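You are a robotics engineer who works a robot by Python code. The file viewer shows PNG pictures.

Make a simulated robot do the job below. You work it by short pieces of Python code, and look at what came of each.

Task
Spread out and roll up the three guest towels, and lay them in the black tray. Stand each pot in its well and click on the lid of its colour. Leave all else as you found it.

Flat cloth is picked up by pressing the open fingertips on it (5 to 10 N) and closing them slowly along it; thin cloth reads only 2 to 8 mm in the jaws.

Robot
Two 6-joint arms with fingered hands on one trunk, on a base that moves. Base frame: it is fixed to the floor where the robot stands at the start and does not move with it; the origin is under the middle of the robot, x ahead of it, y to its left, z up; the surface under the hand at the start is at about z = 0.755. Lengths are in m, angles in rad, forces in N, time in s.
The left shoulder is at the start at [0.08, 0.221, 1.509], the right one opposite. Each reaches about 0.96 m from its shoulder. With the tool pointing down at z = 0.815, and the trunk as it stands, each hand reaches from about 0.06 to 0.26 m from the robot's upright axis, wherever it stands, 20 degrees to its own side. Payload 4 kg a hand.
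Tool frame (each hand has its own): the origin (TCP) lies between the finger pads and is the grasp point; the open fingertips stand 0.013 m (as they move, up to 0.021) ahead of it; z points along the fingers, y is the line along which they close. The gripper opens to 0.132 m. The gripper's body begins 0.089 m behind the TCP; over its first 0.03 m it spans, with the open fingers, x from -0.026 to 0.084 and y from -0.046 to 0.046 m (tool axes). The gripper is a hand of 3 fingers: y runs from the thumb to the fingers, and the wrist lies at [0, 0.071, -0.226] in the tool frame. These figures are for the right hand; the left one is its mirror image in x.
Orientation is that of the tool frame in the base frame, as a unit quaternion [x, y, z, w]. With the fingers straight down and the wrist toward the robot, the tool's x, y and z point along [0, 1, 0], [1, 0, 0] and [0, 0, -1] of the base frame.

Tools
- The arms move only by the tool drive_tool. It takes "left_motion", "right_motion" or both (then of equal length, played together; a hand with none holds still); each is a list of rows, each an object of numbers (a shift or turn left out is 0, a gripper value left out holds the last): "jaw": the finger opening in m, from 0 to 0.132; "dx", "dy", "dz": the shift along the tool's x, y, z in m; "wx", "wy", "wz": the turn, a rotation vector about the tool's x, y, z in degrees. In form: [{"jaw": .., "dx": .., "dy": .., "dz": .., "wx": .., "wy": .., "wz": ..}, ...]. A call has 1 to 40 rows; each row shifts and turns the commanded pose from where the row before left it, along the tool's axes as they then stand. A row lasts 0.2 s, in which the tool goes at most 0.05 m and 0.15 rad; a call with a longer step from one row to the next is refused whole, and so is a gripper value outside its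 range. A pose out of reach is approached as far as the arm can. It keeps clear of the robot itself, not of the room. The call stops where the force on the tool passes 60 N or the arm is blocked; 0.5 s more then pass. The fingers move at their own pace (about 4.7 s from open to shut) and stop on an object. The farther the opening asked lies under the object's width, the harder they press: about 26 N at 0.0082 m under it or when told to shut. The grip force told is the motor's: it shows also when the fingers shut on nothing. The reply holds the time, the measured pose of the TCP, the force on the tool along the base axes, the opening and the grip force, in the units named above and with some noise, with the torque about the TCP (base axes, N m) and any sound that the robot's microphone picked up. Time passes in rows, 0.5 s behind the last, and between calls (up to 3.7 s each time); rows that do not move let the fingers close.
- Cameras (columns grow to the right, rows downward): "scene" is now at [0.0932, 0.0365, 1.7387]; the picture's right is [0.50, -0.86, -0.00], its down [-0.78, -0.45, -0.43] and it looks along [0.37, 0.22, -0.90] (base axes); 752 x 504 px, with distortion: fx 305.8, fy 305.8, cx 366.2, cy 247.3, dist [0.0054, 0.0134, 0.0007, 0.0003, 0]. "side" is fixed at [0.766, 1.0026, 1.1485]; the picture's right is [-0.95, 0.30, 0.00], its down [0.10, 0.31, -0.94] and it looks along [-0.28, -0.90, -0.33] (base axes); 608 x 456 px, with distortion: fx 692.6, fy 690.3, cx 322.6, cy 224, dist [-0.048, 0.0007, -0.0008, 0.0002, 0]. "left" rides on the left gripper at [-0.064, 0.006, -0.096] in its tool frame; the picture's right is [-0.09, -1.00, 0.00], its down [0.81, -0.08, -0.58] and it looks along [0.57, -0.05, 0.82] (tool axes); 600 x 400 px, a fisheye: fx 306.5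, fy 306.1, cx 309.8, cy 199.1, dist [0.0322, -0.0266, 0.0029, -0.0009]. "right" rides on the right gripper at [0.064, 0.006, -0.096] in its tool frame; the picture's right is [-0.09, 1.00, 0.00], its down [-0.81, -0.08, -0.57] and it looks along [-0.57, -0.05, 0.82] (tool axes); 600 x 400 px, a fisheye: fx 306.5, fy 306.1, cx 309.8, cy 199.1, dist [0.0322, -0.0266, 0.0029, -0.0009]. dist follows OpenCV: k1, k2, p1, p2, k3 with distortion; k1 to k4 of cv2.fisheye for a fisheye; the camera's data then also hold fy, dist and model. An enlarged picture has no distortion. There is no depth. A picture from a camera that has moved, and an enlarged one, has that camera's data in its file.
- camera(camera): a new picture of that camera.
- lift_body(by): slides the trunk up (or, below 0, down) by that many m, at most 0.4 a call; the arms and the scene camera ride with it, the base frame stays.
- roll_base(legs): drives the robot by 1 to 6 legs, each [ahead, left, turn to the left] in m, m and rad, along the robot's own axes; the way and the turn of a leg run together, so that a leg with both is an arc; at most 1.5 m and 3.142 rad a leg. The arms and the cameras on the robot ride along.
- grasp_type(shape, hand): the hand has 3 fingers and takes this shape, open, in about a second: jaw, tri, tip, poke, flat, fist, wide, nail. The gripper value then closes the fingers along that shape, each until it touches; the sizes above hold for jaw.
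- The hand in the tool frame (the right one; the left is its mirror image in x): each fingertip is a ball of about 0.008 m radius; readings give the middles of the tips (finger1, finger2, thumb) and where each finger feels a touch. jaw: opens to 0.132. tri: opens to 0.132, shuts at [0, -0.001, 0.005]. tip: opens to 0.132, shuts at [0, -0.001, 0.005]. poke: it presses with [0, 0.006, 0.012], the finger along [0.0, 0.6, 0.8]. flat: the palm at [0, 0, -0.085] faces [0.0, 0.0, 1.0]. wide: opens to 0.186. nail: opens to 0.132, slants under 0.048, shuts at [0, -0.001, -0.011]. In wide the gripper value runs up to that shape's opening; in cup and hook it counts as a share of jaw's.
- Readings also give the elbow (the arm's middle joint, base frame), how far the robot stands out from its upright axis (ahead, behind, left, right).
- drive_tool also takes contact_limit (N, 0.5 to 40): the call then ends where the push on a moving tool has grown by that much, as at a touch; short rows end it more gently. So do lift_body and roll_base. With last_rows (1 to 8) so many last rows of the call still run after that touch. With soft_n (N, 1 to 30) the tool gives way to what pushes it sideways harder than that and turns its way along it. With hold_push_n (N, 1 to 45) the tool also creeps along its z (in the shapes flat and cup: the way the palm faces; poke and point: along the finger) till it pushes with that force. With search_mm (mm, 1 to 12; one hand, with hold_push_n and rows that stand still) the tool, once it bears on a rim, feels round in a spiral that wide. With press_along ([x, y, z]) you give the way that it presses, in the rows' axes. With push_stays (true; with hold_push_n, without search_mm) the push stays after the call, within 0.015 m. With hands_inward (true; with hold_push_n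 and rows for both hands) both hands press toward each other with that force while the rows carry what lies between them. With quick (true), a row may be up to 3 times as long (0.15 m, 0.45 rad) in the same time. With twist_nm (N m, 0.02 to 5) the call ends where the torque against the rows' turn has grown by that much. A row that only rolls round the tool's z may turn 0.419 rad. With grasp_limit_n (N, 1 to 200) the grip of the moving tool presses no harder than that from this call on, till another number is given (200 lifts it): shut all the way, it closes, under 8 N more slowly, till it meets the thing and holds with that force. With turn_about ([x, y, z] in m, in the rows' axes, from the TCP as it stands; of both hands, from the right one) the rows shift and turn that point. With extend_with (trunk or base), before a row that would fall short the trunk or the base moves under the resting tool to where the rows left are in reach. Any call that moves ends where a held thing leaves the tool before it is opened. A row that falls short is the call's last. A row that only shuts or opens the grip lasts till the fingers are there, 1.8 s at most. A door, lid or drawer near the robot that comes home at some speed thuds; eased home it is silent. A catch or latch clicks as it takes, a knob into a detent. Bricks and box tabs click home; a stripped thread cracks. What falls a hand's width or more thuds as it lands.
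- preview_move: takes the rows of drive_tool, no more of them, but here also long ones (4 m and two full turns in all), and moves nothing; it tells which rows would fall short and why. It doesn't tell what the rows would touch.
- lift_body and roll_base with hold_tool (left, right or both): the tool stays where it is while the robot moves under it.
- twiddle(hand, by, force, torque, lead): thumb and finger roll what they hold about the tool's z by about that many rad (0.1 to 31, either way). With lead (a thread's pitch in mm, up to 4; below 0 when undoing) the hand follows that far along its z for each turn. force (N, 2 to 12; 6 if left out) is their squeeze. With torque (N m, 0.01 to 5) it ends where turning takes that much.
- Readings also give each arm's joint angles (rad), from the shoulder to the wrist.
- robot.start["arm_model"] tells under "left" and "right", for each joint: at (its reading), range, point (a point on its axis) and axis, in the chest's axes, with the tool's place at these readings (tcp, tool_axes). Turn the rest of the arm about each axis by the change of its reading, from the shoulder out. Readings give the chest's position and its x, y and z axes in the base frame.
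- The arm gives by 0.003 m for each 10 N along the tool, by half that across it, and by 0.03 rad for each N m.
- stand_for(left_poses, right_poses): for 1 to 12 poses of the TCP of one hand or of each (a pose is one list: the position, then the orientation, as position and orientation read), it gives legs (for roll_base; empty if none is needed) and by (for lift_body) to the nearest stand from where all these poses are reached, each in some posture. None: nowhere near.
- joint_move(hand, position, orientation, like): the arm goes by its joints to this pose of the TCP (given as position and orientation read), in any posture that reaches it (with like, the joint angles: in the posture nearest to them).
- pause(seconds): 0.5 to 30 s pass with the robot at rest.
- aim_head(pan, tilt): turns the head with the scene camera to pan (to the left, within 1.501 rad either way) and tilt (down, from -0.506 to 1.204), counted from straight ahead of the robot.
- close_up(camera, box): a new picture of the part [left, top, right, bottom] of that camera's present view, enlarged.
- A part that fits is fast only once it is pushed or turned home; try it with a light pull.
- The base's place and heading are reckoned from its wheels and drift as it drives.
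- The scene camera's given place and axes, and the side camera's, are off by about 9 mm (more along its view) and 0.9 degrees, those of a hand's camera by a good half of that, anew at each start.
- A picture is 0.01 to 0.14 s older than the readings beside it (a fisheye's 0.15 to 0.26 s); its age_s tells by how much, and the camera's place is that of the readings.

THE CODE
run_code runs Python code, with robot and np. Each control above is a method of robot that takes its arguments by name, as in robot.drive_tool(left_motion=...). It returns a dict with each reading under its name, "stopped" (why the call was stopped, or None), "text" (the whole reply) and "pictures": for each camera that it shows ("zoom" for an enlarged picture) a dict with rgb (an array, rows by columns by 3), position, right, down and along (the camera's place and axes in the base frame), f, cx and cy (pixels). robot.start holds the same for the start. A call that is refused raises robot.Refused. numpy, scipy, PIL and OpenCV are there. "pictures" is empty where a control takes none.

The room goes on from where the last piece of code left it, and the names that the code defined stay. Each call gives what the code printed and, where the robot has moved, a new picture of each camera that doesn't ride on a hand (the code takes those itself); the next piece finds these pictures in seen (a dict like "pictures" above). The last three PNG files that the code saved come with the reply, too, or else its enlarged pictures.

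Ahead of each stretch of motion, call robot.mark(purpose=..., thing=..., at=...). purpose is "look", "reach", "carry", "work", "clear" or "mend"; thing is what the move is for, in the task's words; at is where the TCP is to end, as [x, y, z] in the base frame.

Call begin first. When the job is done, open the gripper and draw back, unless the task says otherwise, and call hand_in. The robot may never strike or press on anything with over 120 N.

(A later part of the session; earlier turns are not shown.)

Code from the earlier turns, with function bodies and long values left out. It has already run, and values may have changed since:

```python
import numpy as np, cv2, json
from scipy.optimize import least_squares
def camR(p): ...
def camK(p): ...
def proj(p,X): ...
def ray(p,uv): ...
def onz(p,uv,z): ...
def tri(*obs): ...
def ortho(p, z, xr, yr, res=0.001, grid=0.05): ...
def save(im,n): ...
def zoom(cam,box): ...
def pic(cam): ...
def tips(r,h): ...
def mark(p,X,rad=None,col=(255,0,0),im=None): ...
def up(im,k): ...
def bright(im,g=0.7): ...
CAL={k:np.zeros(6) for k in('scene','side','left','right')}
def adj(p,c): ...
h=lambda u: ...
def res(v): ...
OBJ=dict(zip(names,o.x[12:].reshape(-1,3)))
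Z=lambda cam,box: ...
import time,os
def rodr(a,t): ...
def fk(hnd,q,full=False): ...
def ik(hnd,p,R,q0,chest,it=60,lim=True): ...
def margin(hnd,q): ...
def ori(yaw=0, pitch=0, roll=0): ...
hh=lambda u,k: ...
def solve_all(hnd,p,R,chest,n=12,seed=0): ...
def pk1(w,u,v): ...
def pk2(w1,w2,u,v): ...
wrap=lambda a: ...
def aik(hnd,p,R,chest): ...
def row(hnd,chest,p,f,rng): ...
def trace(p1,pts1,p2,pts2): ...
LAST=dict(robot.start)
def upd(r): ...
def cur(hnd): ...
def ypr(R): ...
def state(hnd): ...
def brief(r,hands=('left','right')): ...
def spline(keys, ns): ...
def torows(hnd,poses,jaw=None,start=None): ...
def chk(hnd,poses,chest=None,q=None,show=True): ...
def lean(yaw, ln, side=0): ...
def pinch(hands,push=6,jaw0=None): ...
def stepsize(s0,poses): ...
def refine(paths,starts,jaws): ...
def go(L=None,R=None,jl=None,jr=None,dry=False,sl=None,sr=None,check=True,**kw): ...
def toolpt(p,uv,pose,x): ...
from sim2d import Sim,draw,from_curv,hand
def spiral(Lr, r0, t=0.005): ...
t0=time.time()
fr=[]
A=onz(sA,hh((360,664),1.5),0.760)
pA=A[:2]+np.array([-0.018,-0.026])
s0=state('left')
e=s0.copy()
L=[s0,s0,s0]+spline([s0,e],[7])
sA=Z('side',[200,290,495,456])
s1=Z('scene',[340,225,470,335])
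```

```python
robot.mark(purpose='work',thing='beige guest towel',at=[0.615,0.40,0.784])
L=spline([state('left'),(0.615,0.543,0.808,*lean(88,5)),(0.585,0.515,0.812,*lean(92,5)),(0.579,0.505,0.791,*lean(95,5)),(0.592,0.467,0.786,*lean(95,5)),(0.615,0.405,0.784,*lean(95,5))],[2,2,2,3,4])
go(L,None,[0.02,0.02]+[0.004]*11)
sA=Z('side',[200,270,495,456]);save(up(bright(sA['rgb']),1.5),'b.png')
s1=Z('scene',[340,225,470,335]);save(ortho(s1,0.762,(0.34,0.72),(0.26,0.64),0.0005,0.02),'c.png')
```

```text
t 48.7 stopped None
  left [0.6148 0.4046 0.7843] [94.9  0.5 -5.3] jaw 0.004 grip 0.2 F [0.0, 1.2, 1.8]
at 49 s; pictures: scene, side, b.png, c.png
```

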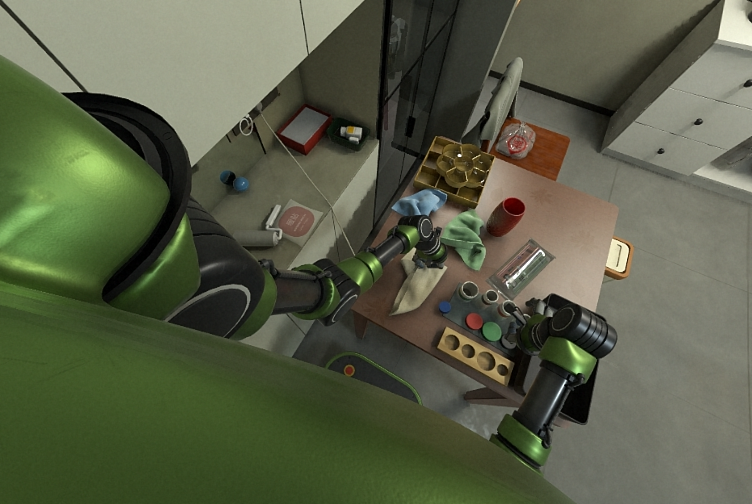

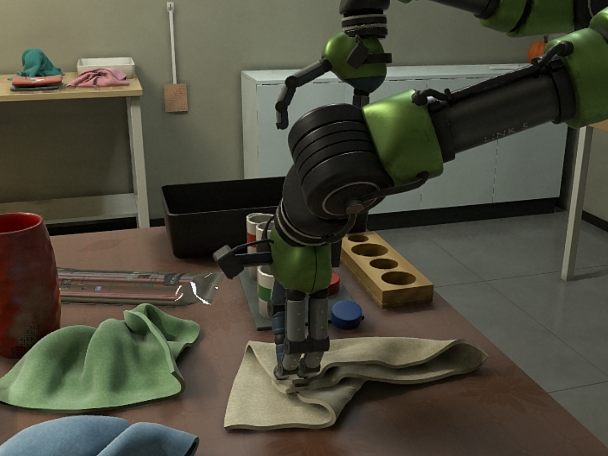

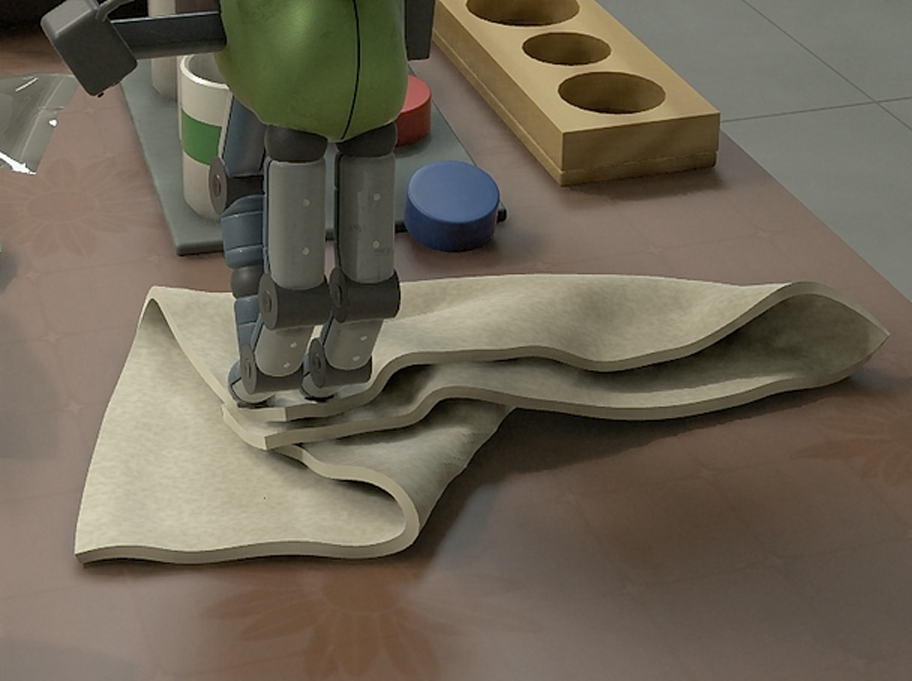

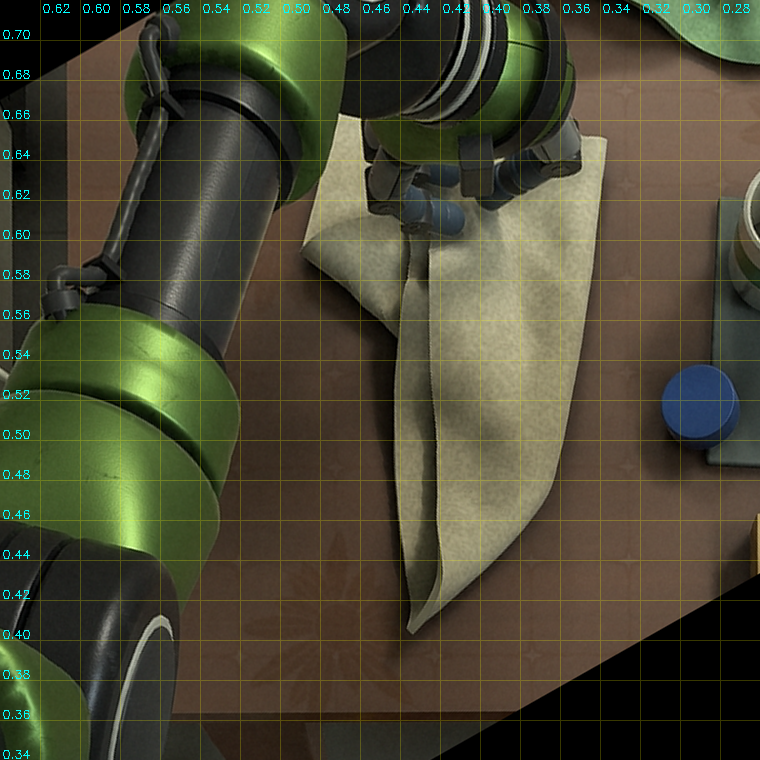

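```python
robot.mark(purpose='mend',thing='beige guest towel',at=[0.56,0.50,0.83])
L=spline([state('left'),(0.612,0.41,0.815,*lean(94,5,3)),(0.585,0.47,0.835,*lean(92,5,22)),(0.565,0.515,0.825,*lean(90,5,42))],[2,3,3])
go(L,None,[None]*2+[0.04]*6)
sA=Z('side',[210,305,495,456]);save(up(bright(sA['rgb']),2),'a.png')
sB=Z('scene',[375,238,460,330]);save(ortho(sB,0.775,(0.38,0.72),(0.30,0.60),0.0004,0.02),'b.png')
hl=pic('left');save(up(bright(hl['rgb']),1.5),'c.png')
```

```text
t 51.0 stopped None
  left [0.565  0.5152 0.8248] [90.5 41.9 -4.9] jaw 0.0387 grip 0.1 F [1.6, -1.3, -2.3]
at 51 s; pictures: scene, side, a.png, b.png, c.png
```

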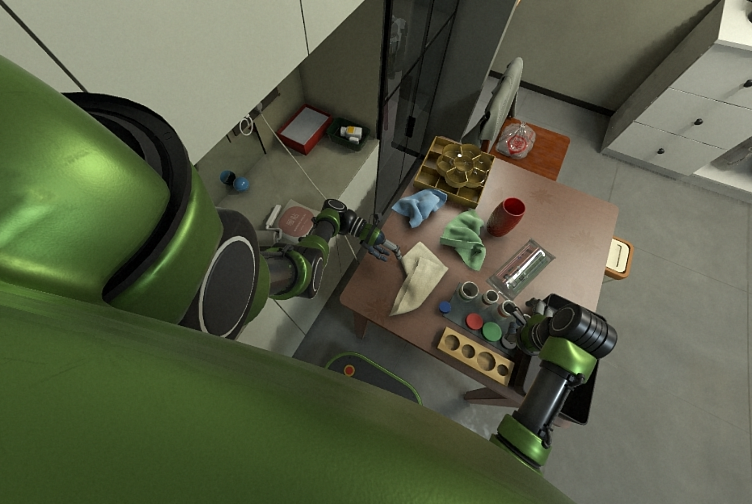

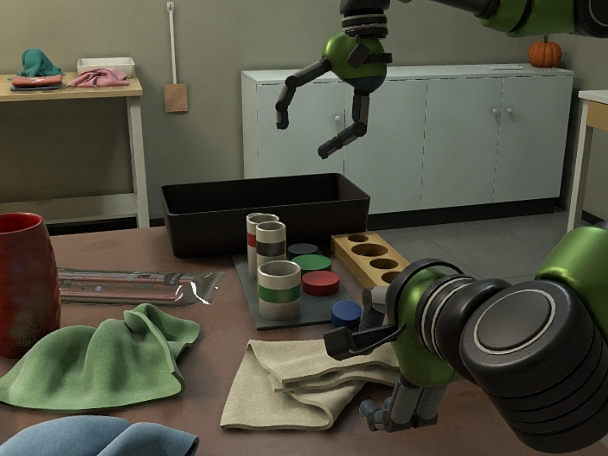

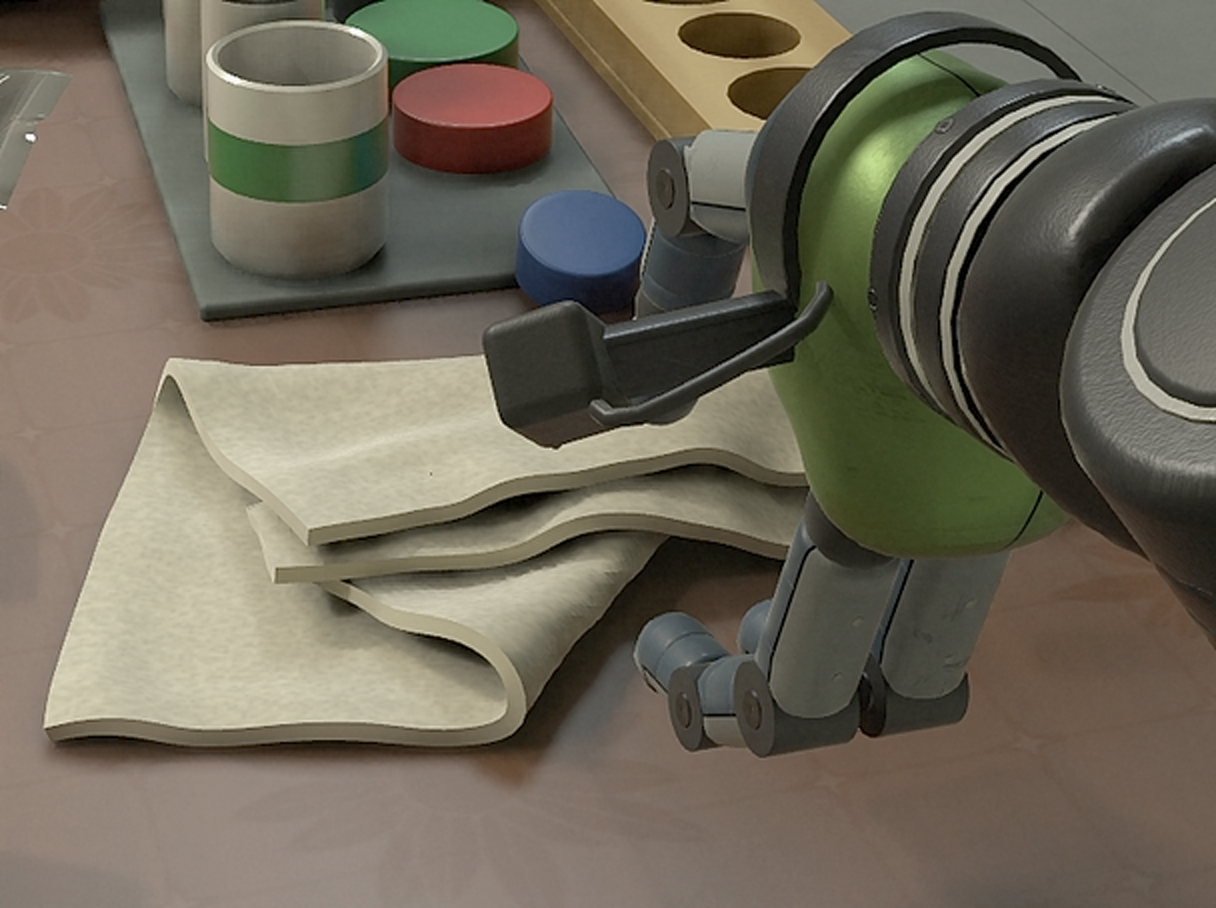

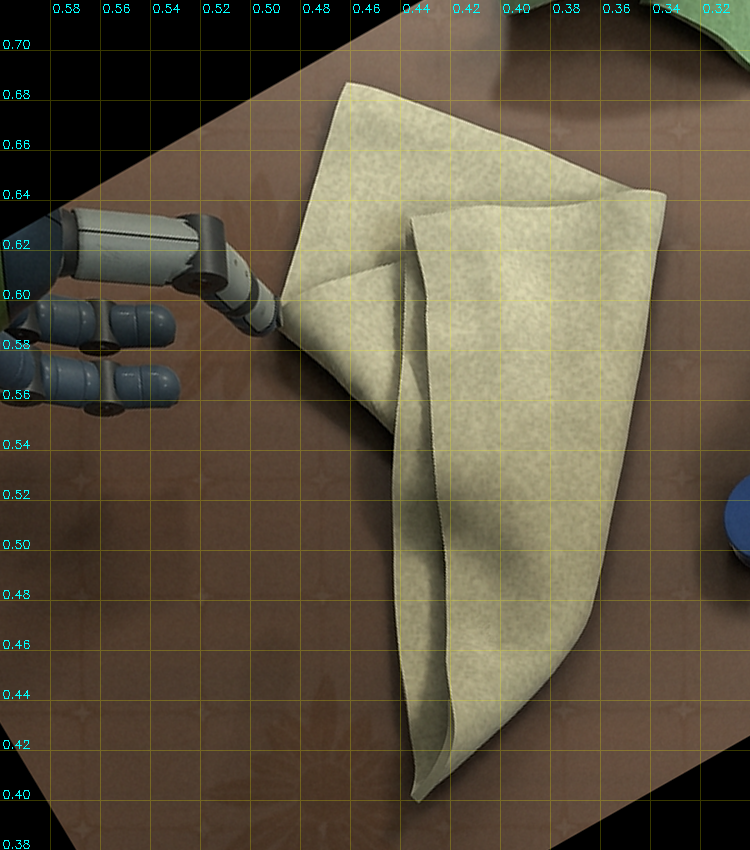

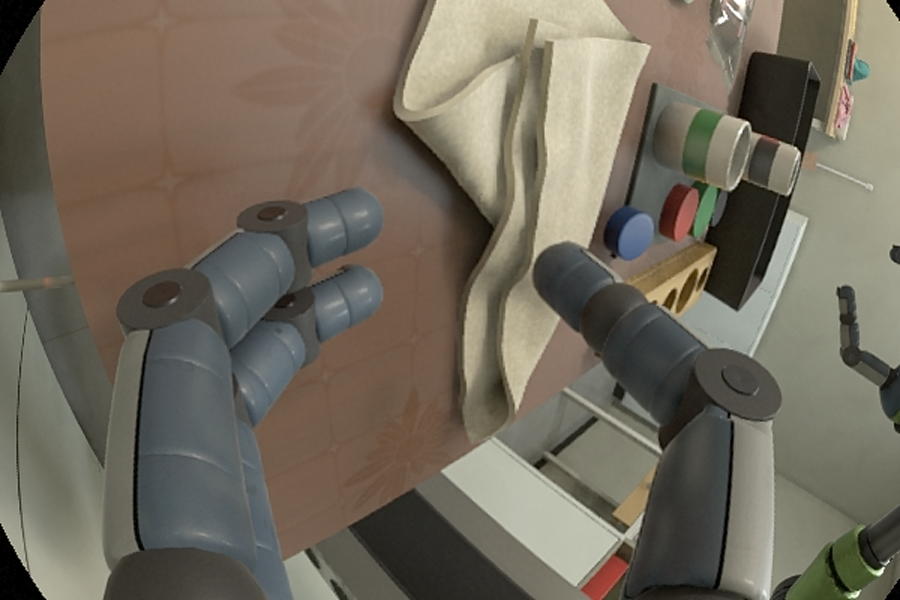

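```python
def opx(p,z,xr,yr,res,pts): return proj(p,np.array([[xr[1]-v*res,yr[1]-u*res,z] for u,v in pts]))
o=lambda pts:opx(sB,0.775,(0.38,0.72),(0.30,0.60),0.0004,pts)
top=trace(sA,[h(u) for u in[(310,529),(380,519),(440,506),(520,476),(620,462),(700,448),(780,472)]],sB,o([(411,218),(426,290),(431,420),(445,560),(448,660),(454,730)]))
low=trace(sA,[h(u) for u in[(274,570),(400,560),(520,545),(600,515),(680,520),(780,548)]],sB,o([(406,210),(405,290),(401,380),(393,460),(394,600),(401,700)]))
print(top,'\n',low)
print(tri((sA,h((310,529))),(sB,o([(411,218)])[0])))
print(tips(LAST,'left'))
```

```text
[[0.6301 0.4349 0.7823]
 [0.6132 0.4318 0.7805]
 [0.5978 0.4292 0.7798]
 [0.578  0.4285 0.7842]
 [0.5523 0.4274 0.783 ]
 [0.5311 0.4255 0.7823]
 [0.5088 0.4233 0.7707]] 
 [[0.6383 0.437  0.7737]
 [0.6101 0.438  0.7727]
 [0.5812 0.4392 0.7723]
 [0.5616 0.44   0.7774]
 [0.5424 0.4423 0.7741]
 [0.5167 0.4433 0.7625]]
(array([0.6301, 0.4349, 0.7823]), [0.0007994291753285811, 0.0007994291753286912])
[[0.5771 0.5335 0.8039]
 [0.5534 0.532  0.8016]
 [0.5652 0.4918 0.8417]]
at 51 s; pictures: none, as the robot has not moved
```

```python
sP=Z('side',[200,270,495,456])
top2=trace(sP,[hh(u,1.5) for u in[(545,347),(600,362),(660,353),(720,322),(790,283),(840,296),(885,335)]],sB,o([(431,420),(445,560),(448,660),(454,730),(440,770),(418,802)]))
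low2=trace(sP,[hh(u,1.5) for u in[(560,398),(640,405),(740,397),(820,377),(860,362)]],sB,o([(393,460),(394,600),(401,700),(412,790)]))
print(top2,'\n',low2)
hz=zoom('left',[260,130,400,310]);save(up(bright(hz['rgb']),1.5),'a.png')
```

```text
[[0.5286 0.4254 0.782 ]
 [0.5073 0.4232 0.7715]
 [0.4843 0.4218 0.7703]
 [0.4617 0.4209 0.7783]
 [0.4345 0.4189 0.7882]
 [0.4159 0.4218 0.7817]
 [0.4026 0.4316 0.7695]] 
 [[0.5296 0.4428 0.7728]
 [0.5008 0.443  0.7652]
 [0.4631 0.4416 0.7609]
 [0.4311 0.4387 0.7615]
 [0.4147 0.4367 0.7635]]
at 51 s; pictures: a.png
```

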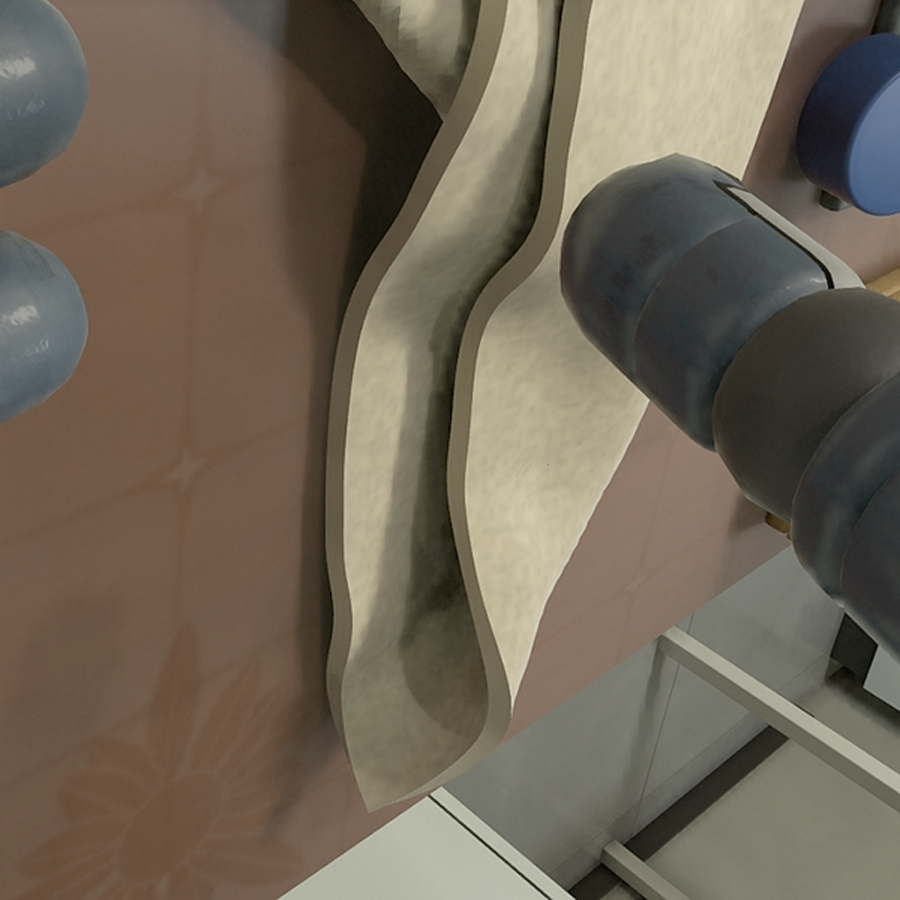

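```python
far=trace(sB,o([(411,218),(450,211),(490,206),(540,207),(590,200),(630,190),(665,195)]),sA,[h(u) for u in[(310,529),(262,490),(228,458),(198,415),(180,375),(170,358)]])
print(far)
print(onz(sA,h([(248,508),(274,570)]),0.774))
hz=zoom('left',[320,0,450,90]);save(up(bright(hz['rgb']),1.5),'a.png')
sC=Z('side',[235,335,335,410]);save(up(bright(sC['rgb']),1.5),'b.png')
```

```text
[[0.6301 0.4349 0.7823]
 [0.6332 0.4199 0.7798]
 [0.6364 0.404  0.7775]
 [0.6382 0.384  0.773 ]
 [0.641  0.3639 0.773 ]
 [0.643  0.3481 0.7769]
 [0.6425 0.3339 0.774 ]]
[[0.6395 0.4078 0.774 ]
 [0.6396 0.4357 0.774 ]]
at 51 s; pictures: a.png, b.png
```

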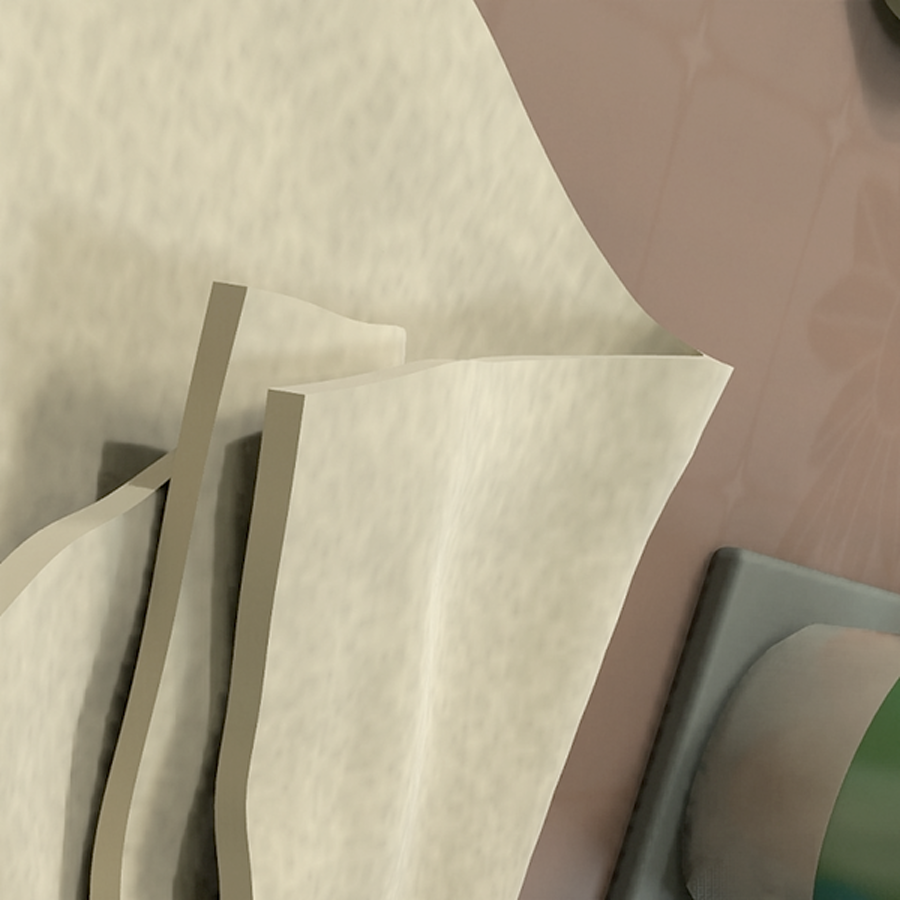

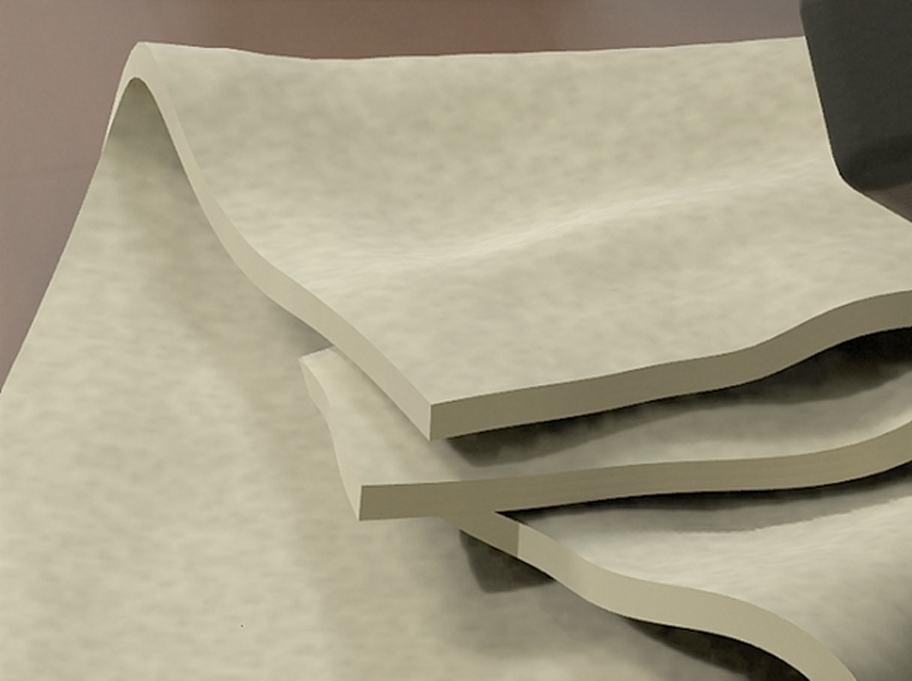

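```python
def skim(T0,yaw,s,zT,zF,roll=0):
    # thumb tip over T0 (x,y), fingers s further along yaw; lowest points at zT, zF
    u=np.array([np.cos(np.radians(yaw)),np.sin(np.radians(yaw))]);pit=-np.degrees(np.arcsin((zF-zT)/s))
    c=np.array(T0)+u*s/2*np.cos(np.radians(pit));Rm=ori(yaw,pit,roll)
    p=np.r_[c,(zT+zF)/2+0.010]-Rm[:,2]*0.005
    return np.r_[p,yaw,pit,roll]
T0=(0.625,0.376)
K=[skim(T0,120,0.078,0.7655,0.7755,-3),skim(T0,120,0.055,0.7655,0.7765,-3),skim(T0,120,0.04,0.770,0.778,-3),skim(T0,120,0.025,0.774,0.779,-3),skim(T0,120,0.017,0.776,0.7795,-3)]
print(np.array(K))
robot.mark(purpose='mend',thing='beige guest towel',at=list(K[0][:3]))
a=K[0].copy();a[2]+=0.025
L=spline([state('left'),a,K[0]],[8,3])
go(L,None,0.061);print(tips(LAST,'left'))
hl=pic('left');save(up(bright(hl['rgb']),1.5),'a.png')
sC=Z('side',[215,320,375,440]);save(up(bright(sC['rgb']),1.5),'b.png')
```

```text
[[  0.6058   0.4088   0.7855 120.      -7.3659  -3.    ]
 [  0.6118   0.3983   0.7859 120.     -11.537   -3.    ]
 [  0.6155   0.392    0.7889 120.     -11.537   -3.    ]
 [  0.6191   0.3856   0.7914 120.     -11.537   -3.    ]
 [  0.6211   0.3822   0.7926 120.     -11.8812  -3.    ]]
t 53.9 stopped None
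  left [0.605  0.4079 0.7851] [119.9  -7.4  -2.7] jaw 0.0605 grip 0.2 F [-0.4, -0.1, 1.5]
[[0.5959 0.4468 0.7862]
 [0.5755 0.435  0.7845]
 [0.6246 0.3757 0.776 ]]
at 54 s; pictures: scene, side, a.png, b.png
```

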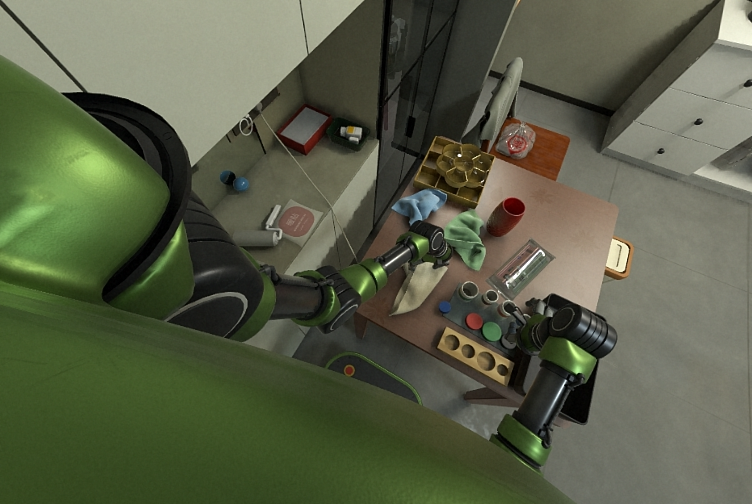

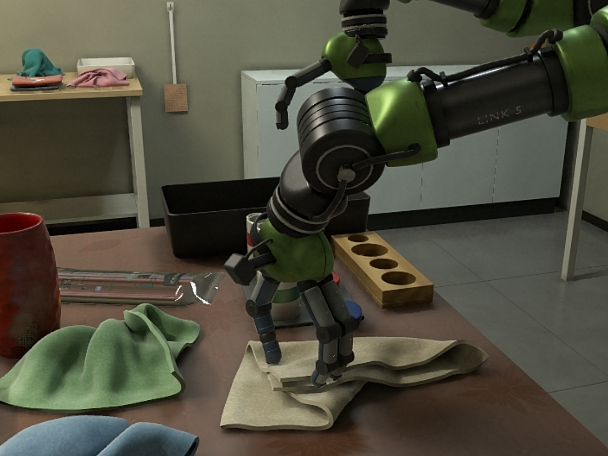

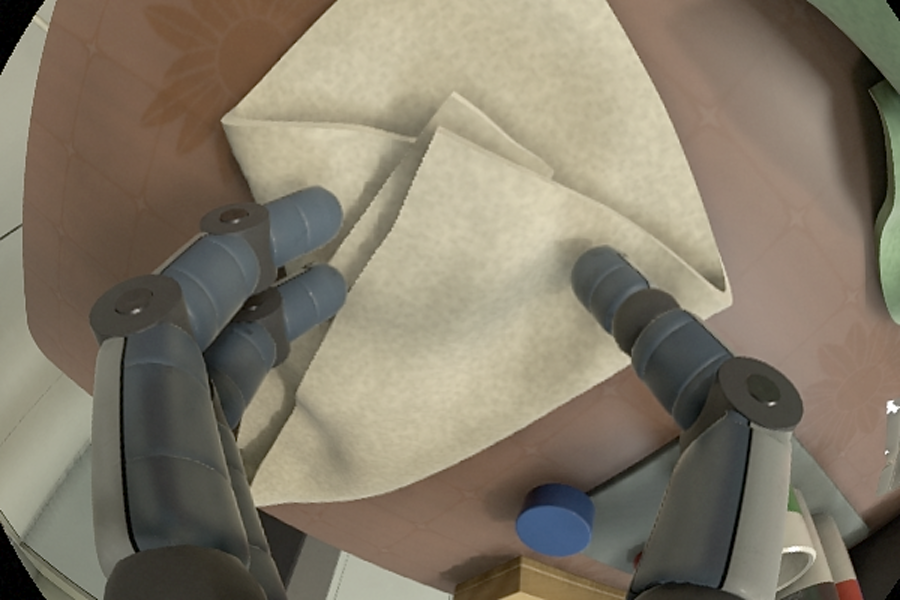

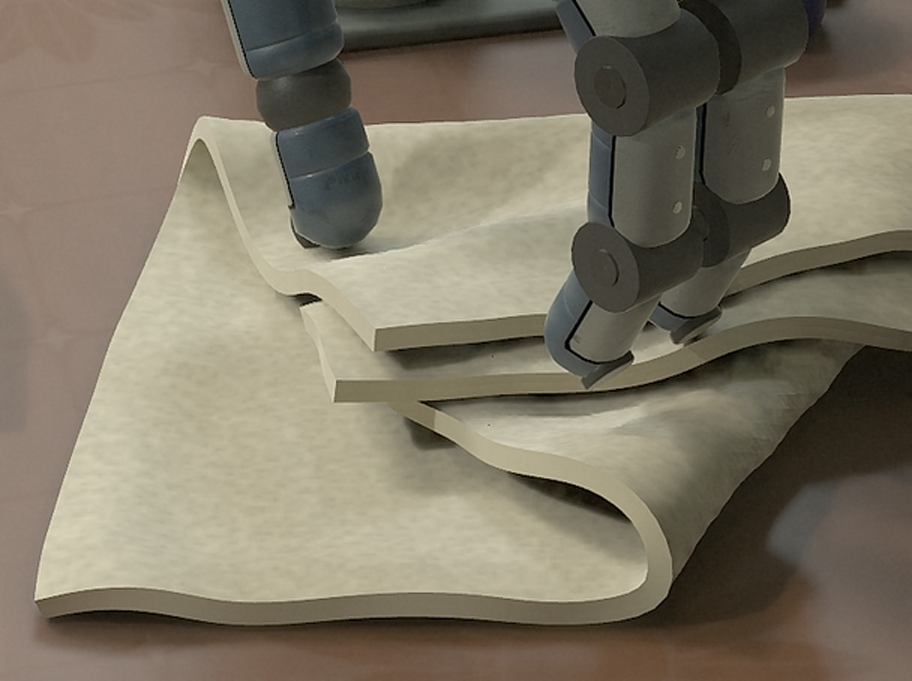

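```python
L=spline([state('left'),K[1],K[2],K[3],K[4]],[4,3,3,2])
L+= [L[-1]]*2
go(L,None,0.0,sl=None);print(LAST['left_fingertips'])
hl=pic('left');save(up(bright(hl['rgb']),1.5),'a.png')
sC=Z('side',[215,320,375,440]);save(up(bright(sC['rgb']),1.5),'b.png')
```

```text
t 57.3 stopped None
  left [0.6219 0.3827 0.7923] [120.  -11.9  -3.1] jaw 0.0 grip 3.1 F [-1.1, 0.5, 1.3]
[[-0.0119, 0.0041, 0.0057], [0.0116, 0.0029, 0.0038], [0.0001, -0.0042, 0.0032]]
at 58 s; pictures: scene, side, a.png, b.png
```

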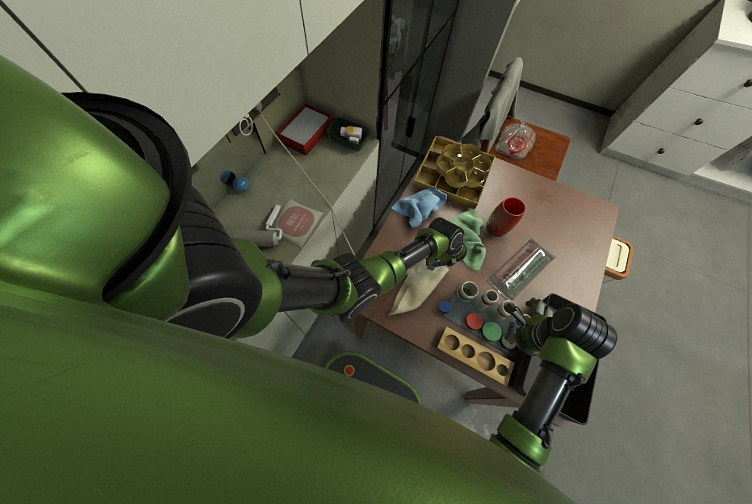

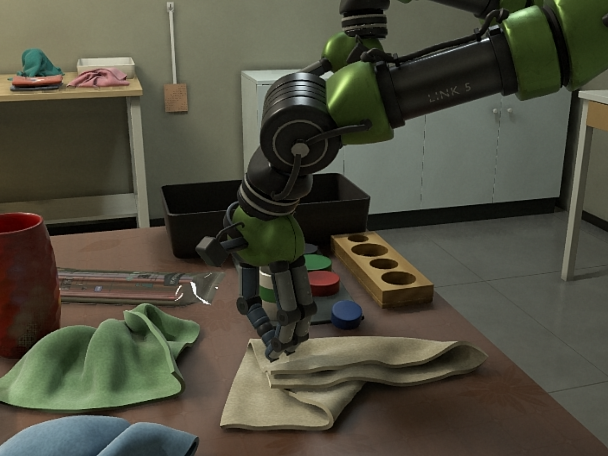

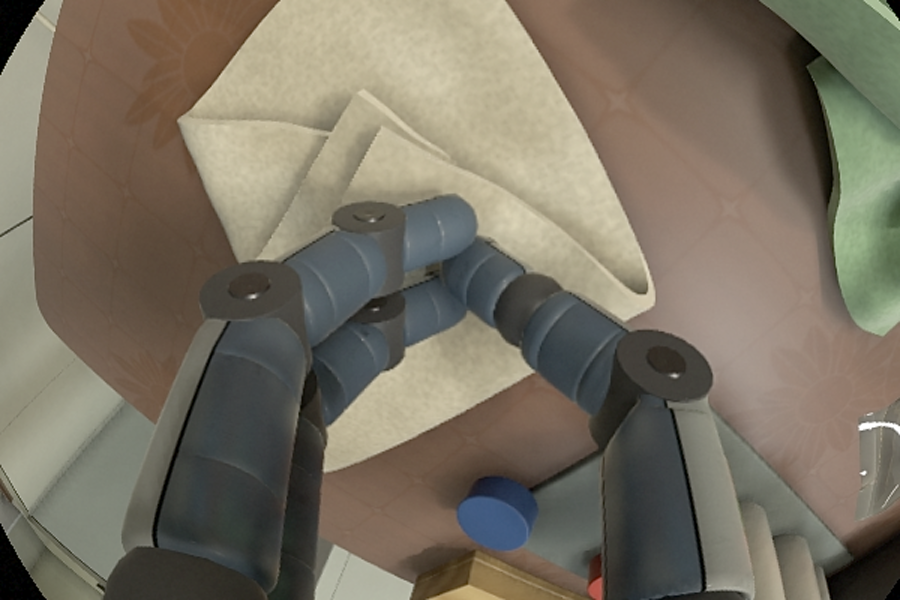

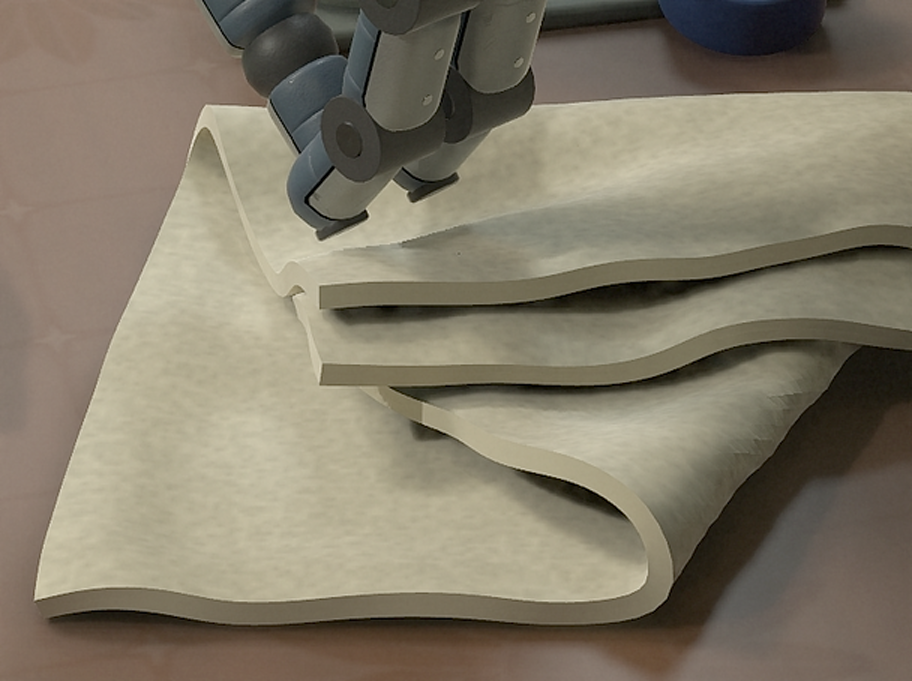

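```python
def calib(name,obs,sigp=0.004,sigr=0.008):
    def f(c): return np.concatenate([c[:3]/sigp,c[3:]/sigr]+[((proj(adj(p,c),X)-np.array(u))/s).ravel() for p,X,u,s in obs])
    o=least_squares(f,np.zeros(6));CAL[name]=o.x;print(name,o.x,'cost',o.cost);return o
Bf=tri((sA,h((520,712))),(sB,opx(sB,0.775,(0.38,0.72),(0.30,0.60),0.0004,[(279,322)])[0]))[0];print(Bf)
TL=tips(LAST,'left')
calib('left',[(hl,OBJ['lB'],hh((503,513),1.5),1),(hl,OBJ['rFL'],hh((488,550),1.5),1),(hl,Bf,hh((178,121),1.5),2),(hl,np.array([0.6425,0.3339,0.772]),hh((654,297),1.5),2),(hl,TL[0],hh((445,226),1.5),2.5),(hl,TL[1],hh((437,307),1.5),2.5),(hl,TL[2],hh((474,268),1.5),2.5)])
hl_=adj(hl,CAL['left'])
print('D',tri((hl_,hh((381,126),1.5)),(sC,hh((320,286),1.5))))
print('B',tri((hl_,hh((361,91),1.5)),(sC,hh((321,364),1.5))))
print(trace(sC,[hh(u,1.5) for u in[(420,283),(530,280),(620,262)]],hl_,[hh(u,1.5) for u in[(381,126),(345,195),(300,280)]]))
print(trace(sC,[hh(u,1.5) for u in[(420,364),(530,365),(620,360),(740,322)]],hl_,[hh(u,1.5) for u in[(361,91),(328,135),(295,195),(262,255),(230,320)]]))
print(trace(hl_,[hh(u,1.5) for u in[(420,147),(455,165),(500,192),(560,232)]],sC,[hh(u,1.5) for u in[(320,286),(305,270),(290,262),(278,275),(255,240),(235,180)]]))
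```

```text
[0.5968 0.4894 0.763 ]
left [ 0.0023 -0.0068 -0.0008 -0.068  -0.0165  0.0383] cost 123.2829120606748
D (array([0.6403, 0.4199, 0.7851]), [0.001259675200767019, 0.0012596752007670708])
B (array([0.6424, 0.4308, 0.7764]), [0.0008095545264299548, 0.0008095545264300664])
[[0.6209 0.4199 0.7831]
 [0.6007 0.4205 0.7806]
 [0.5839 0.4208 0.7817]]
[[0.6246 0.4338 0.7755]
 [0.605  0.4357 0.773 ]
 [0.5889 0.4374 0.7721]
 [0.5669 0.4385 0.7766]]
[[0.6424 0.4091 0.7846]
 [0.641  0.3997 0.7783]
 [0.6382 0.3852 0.7692]
 [0.633  0.3601 0.754 ]]
at 58 s; pictures: none, as the robot has not moved
```

```python
CAL['left']=np.zeros(6)
T0=(0.612,0.379)
K0=skim(T0,92,0.060,0.765,0.770,-3)
a=K0.copy();a[2]+=0.017
robot.mark(purpose='mend',thing='beige guest towel',at=list(K0[:3]))
b=state('left');b[2]+=0.006;b[3]-=6
L=spline([state('left'),b,a,K0],[2,6,3])
go(L,None,0.043);print(tips(LAST,'left'))
hl=pic('left');save(up(bright(hl['rgb']),1.5),'a.png')
sC=Z('side',[215,320,375,440]);save(up(bright(sC['rgb']),1.5),'b.png')
```

```text
t 60.5 stopped None
  left [0.6106 0.4085 0.7824] [92.  -4.6 -3.3] jaw 0.0428 grip 0.1 F [-0.3, -0.2, 1.2]
[[0.6219 0.4395 0.7802]
 [0.5985 0.4373 0.7789]
 [0.6122 0.378  0.7755]]
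at 60 s; pictures: scene, side, a.png, b.png
```

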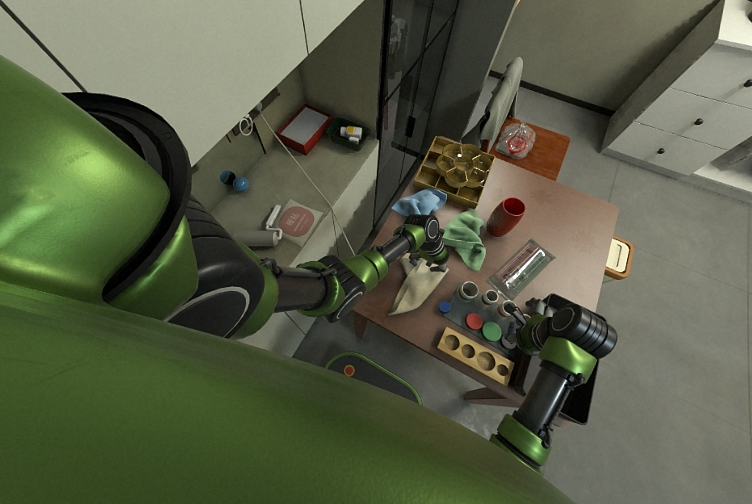

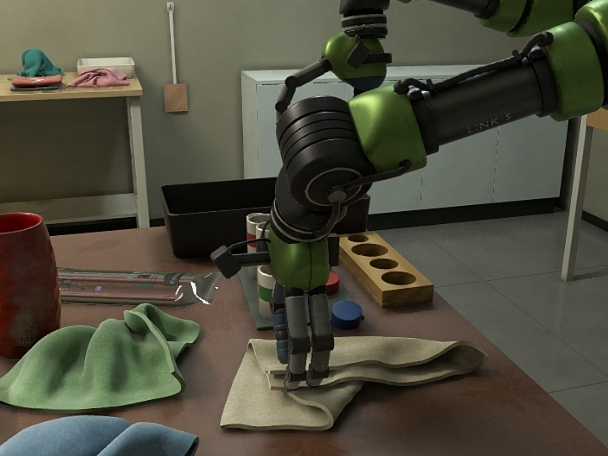

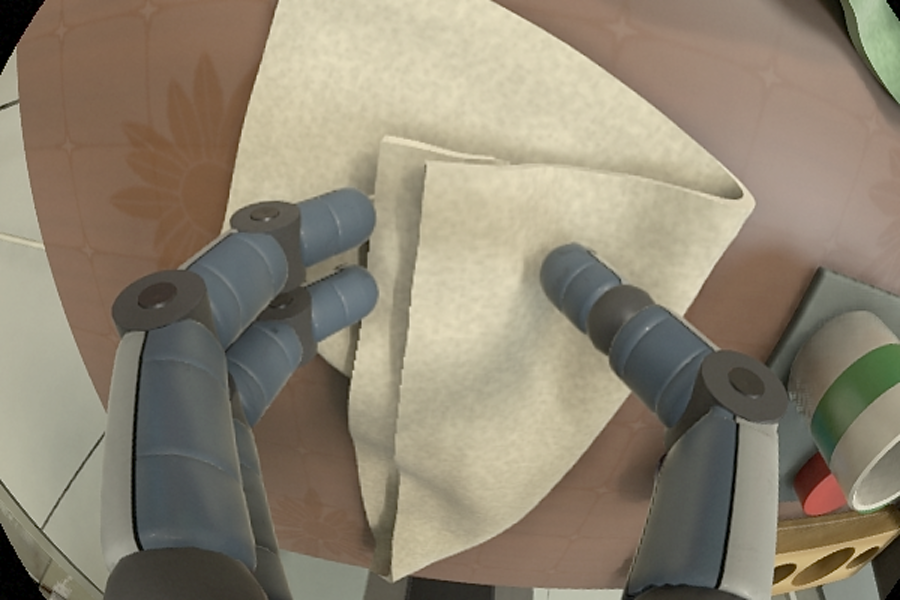

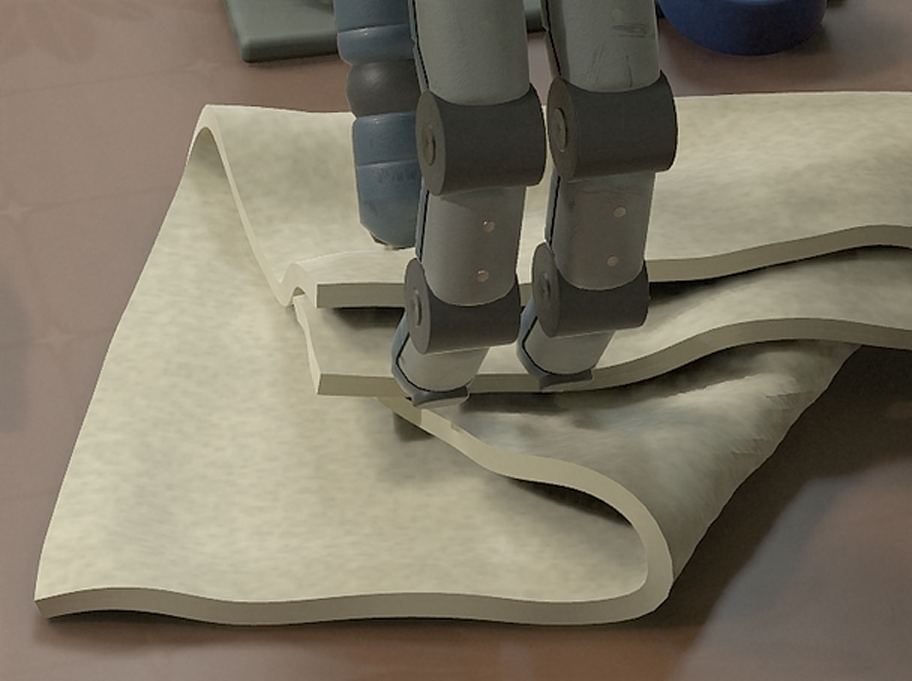

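```python
K1=skim(T0,92,0.060,0.765,0.7745,-1);K2=skim(T0,92,0.051,0.765,0.7735,-1);K3=skim(T0,92,0.051,0.765,0.7695,-1);K4=skim(T0,92,0.035,0.765,0.7705,-1)
L=[K1,(K1+K2)/2,K2,K3]+spline([K3,K4],[3])
go(L,None,[0.043,0.034,0.034,0.034,0.018,0.018,0.018]);print(tips(LAST,'left'))
hl=pic('left');save(up(bright(hl['rgb']),1.5),'a.png')
sC=Z('side',[215,320,375,440]);save(up(bright(sC['rgb']),1.5),'b.png')
```

```text
t 62.4 stopped None
  left [0.6115 0.3954 0.7829] [91.8 -9.  -0.9] jaw 0.0124 grip 1.8 F [-0.8, -0.3, 0.4]
[[0.6221 0.4095 0.7811]
 [0.5989 0.4074 0.7812]
 [0.6121 0.3828 0.7783]]
at 62 s; pictures: scene, side, a.png, b.png
```

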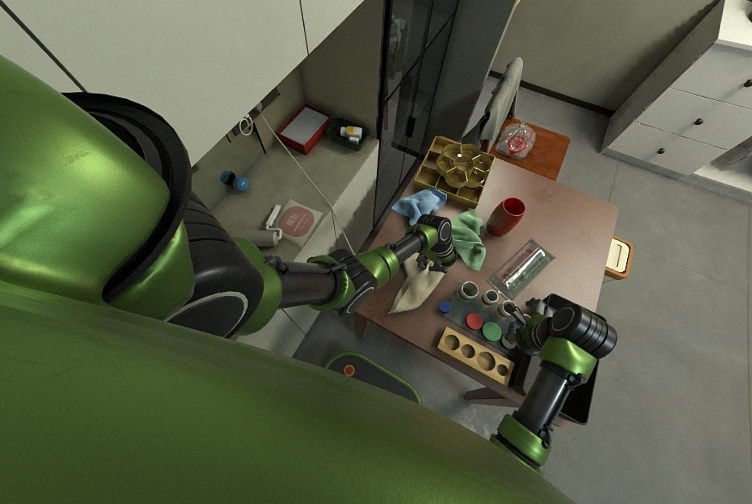

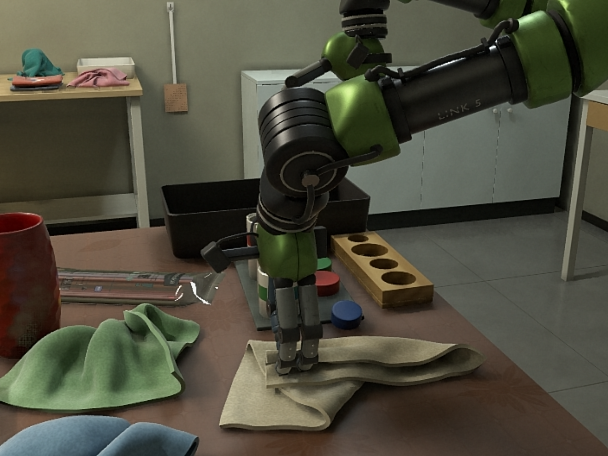

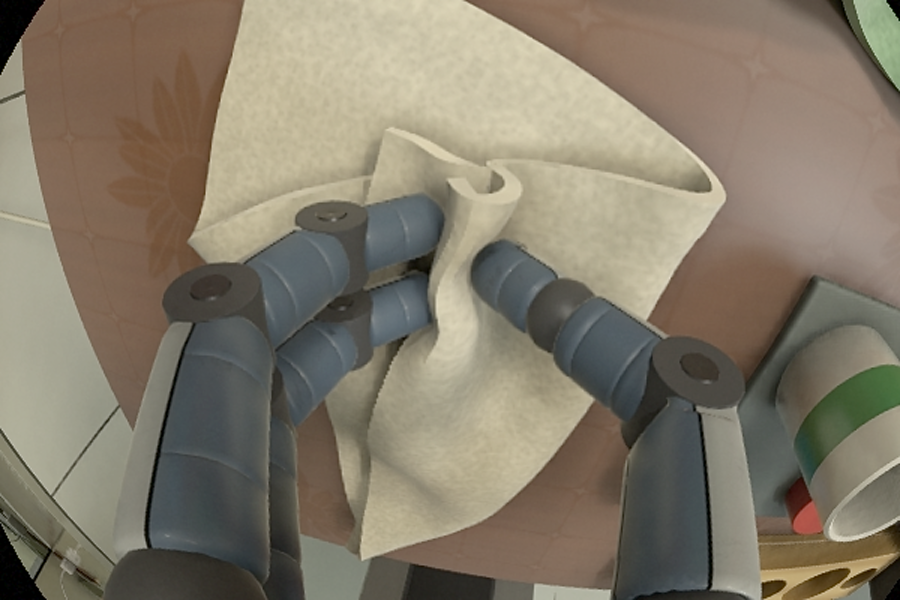

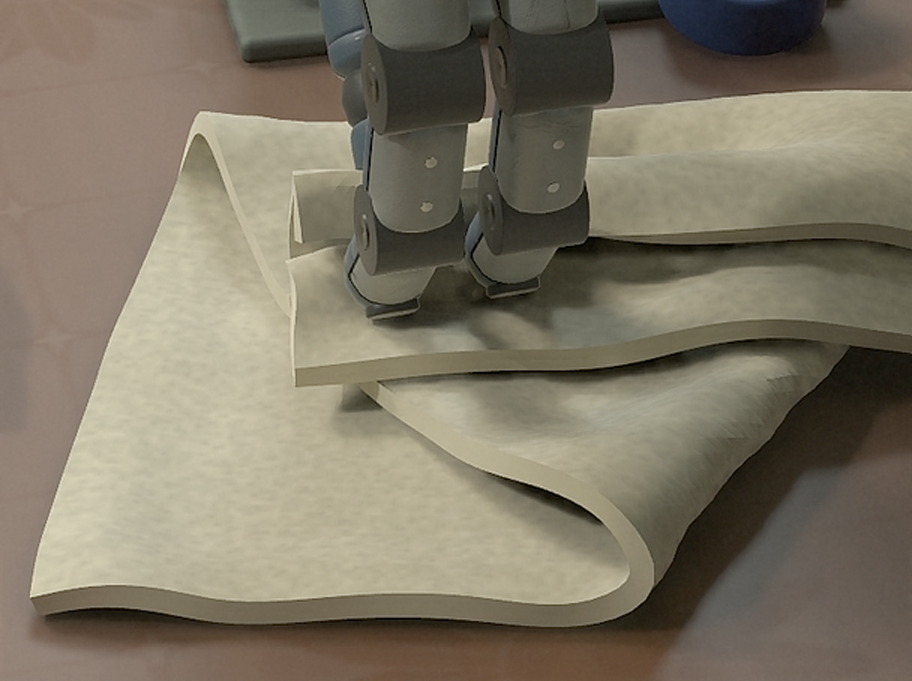

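```python
s0=state('left');a=s0.copy();a[2]+=0.004
go([a,a,a],None,0.0)
b=a.copy();b[:3]=(0.612,0.41,0.83);b[3:]=lean(100,6)
robot.mark(purpose='work',thing='beige guest towel',at=list(b[:3]))
L=spline([state('left'),b],[9])
R=spline([state('right'),(0.44,0.25,0.90,*lean(-70,10))],[9])
go(L,R,None,0.05)
hl=pic('left');save(up(bright(hl['rgb']),1.5),'a.png')
sC=Z('side',[200,270,495,456]);save(up(bright(sC['rgb']),1.5),'b.png')
sB=Z('scene',[375,238,460,330]);save(ortho(sB,0.765,(0.38,0.72),(0.30,0.60),0.0004,0.02),'c.png')
```

```text
t 63.1 stopped None
  left [0.6114 0.3952 0.7869] [91.8 -9.  -0.9] jaw 0.0105 grip 25.8 F [-0.8, 0.3, 1.1]
t 65.7 stopped None
  left [0.6126 0.4097 0.8303] [100.2   0.9  -6.1] jaw 0.0102 grip 26.2 F [0.0, -0.5, 0.1]
  right [0.44   0.2495 0.9001] [-70.2  -3.3   9.3] jaw 0.049 grip 0.0 F [0.4, -0.4, 0.7]
at 66 s; pictures: scene, side, a.png, b.png, c.png
```

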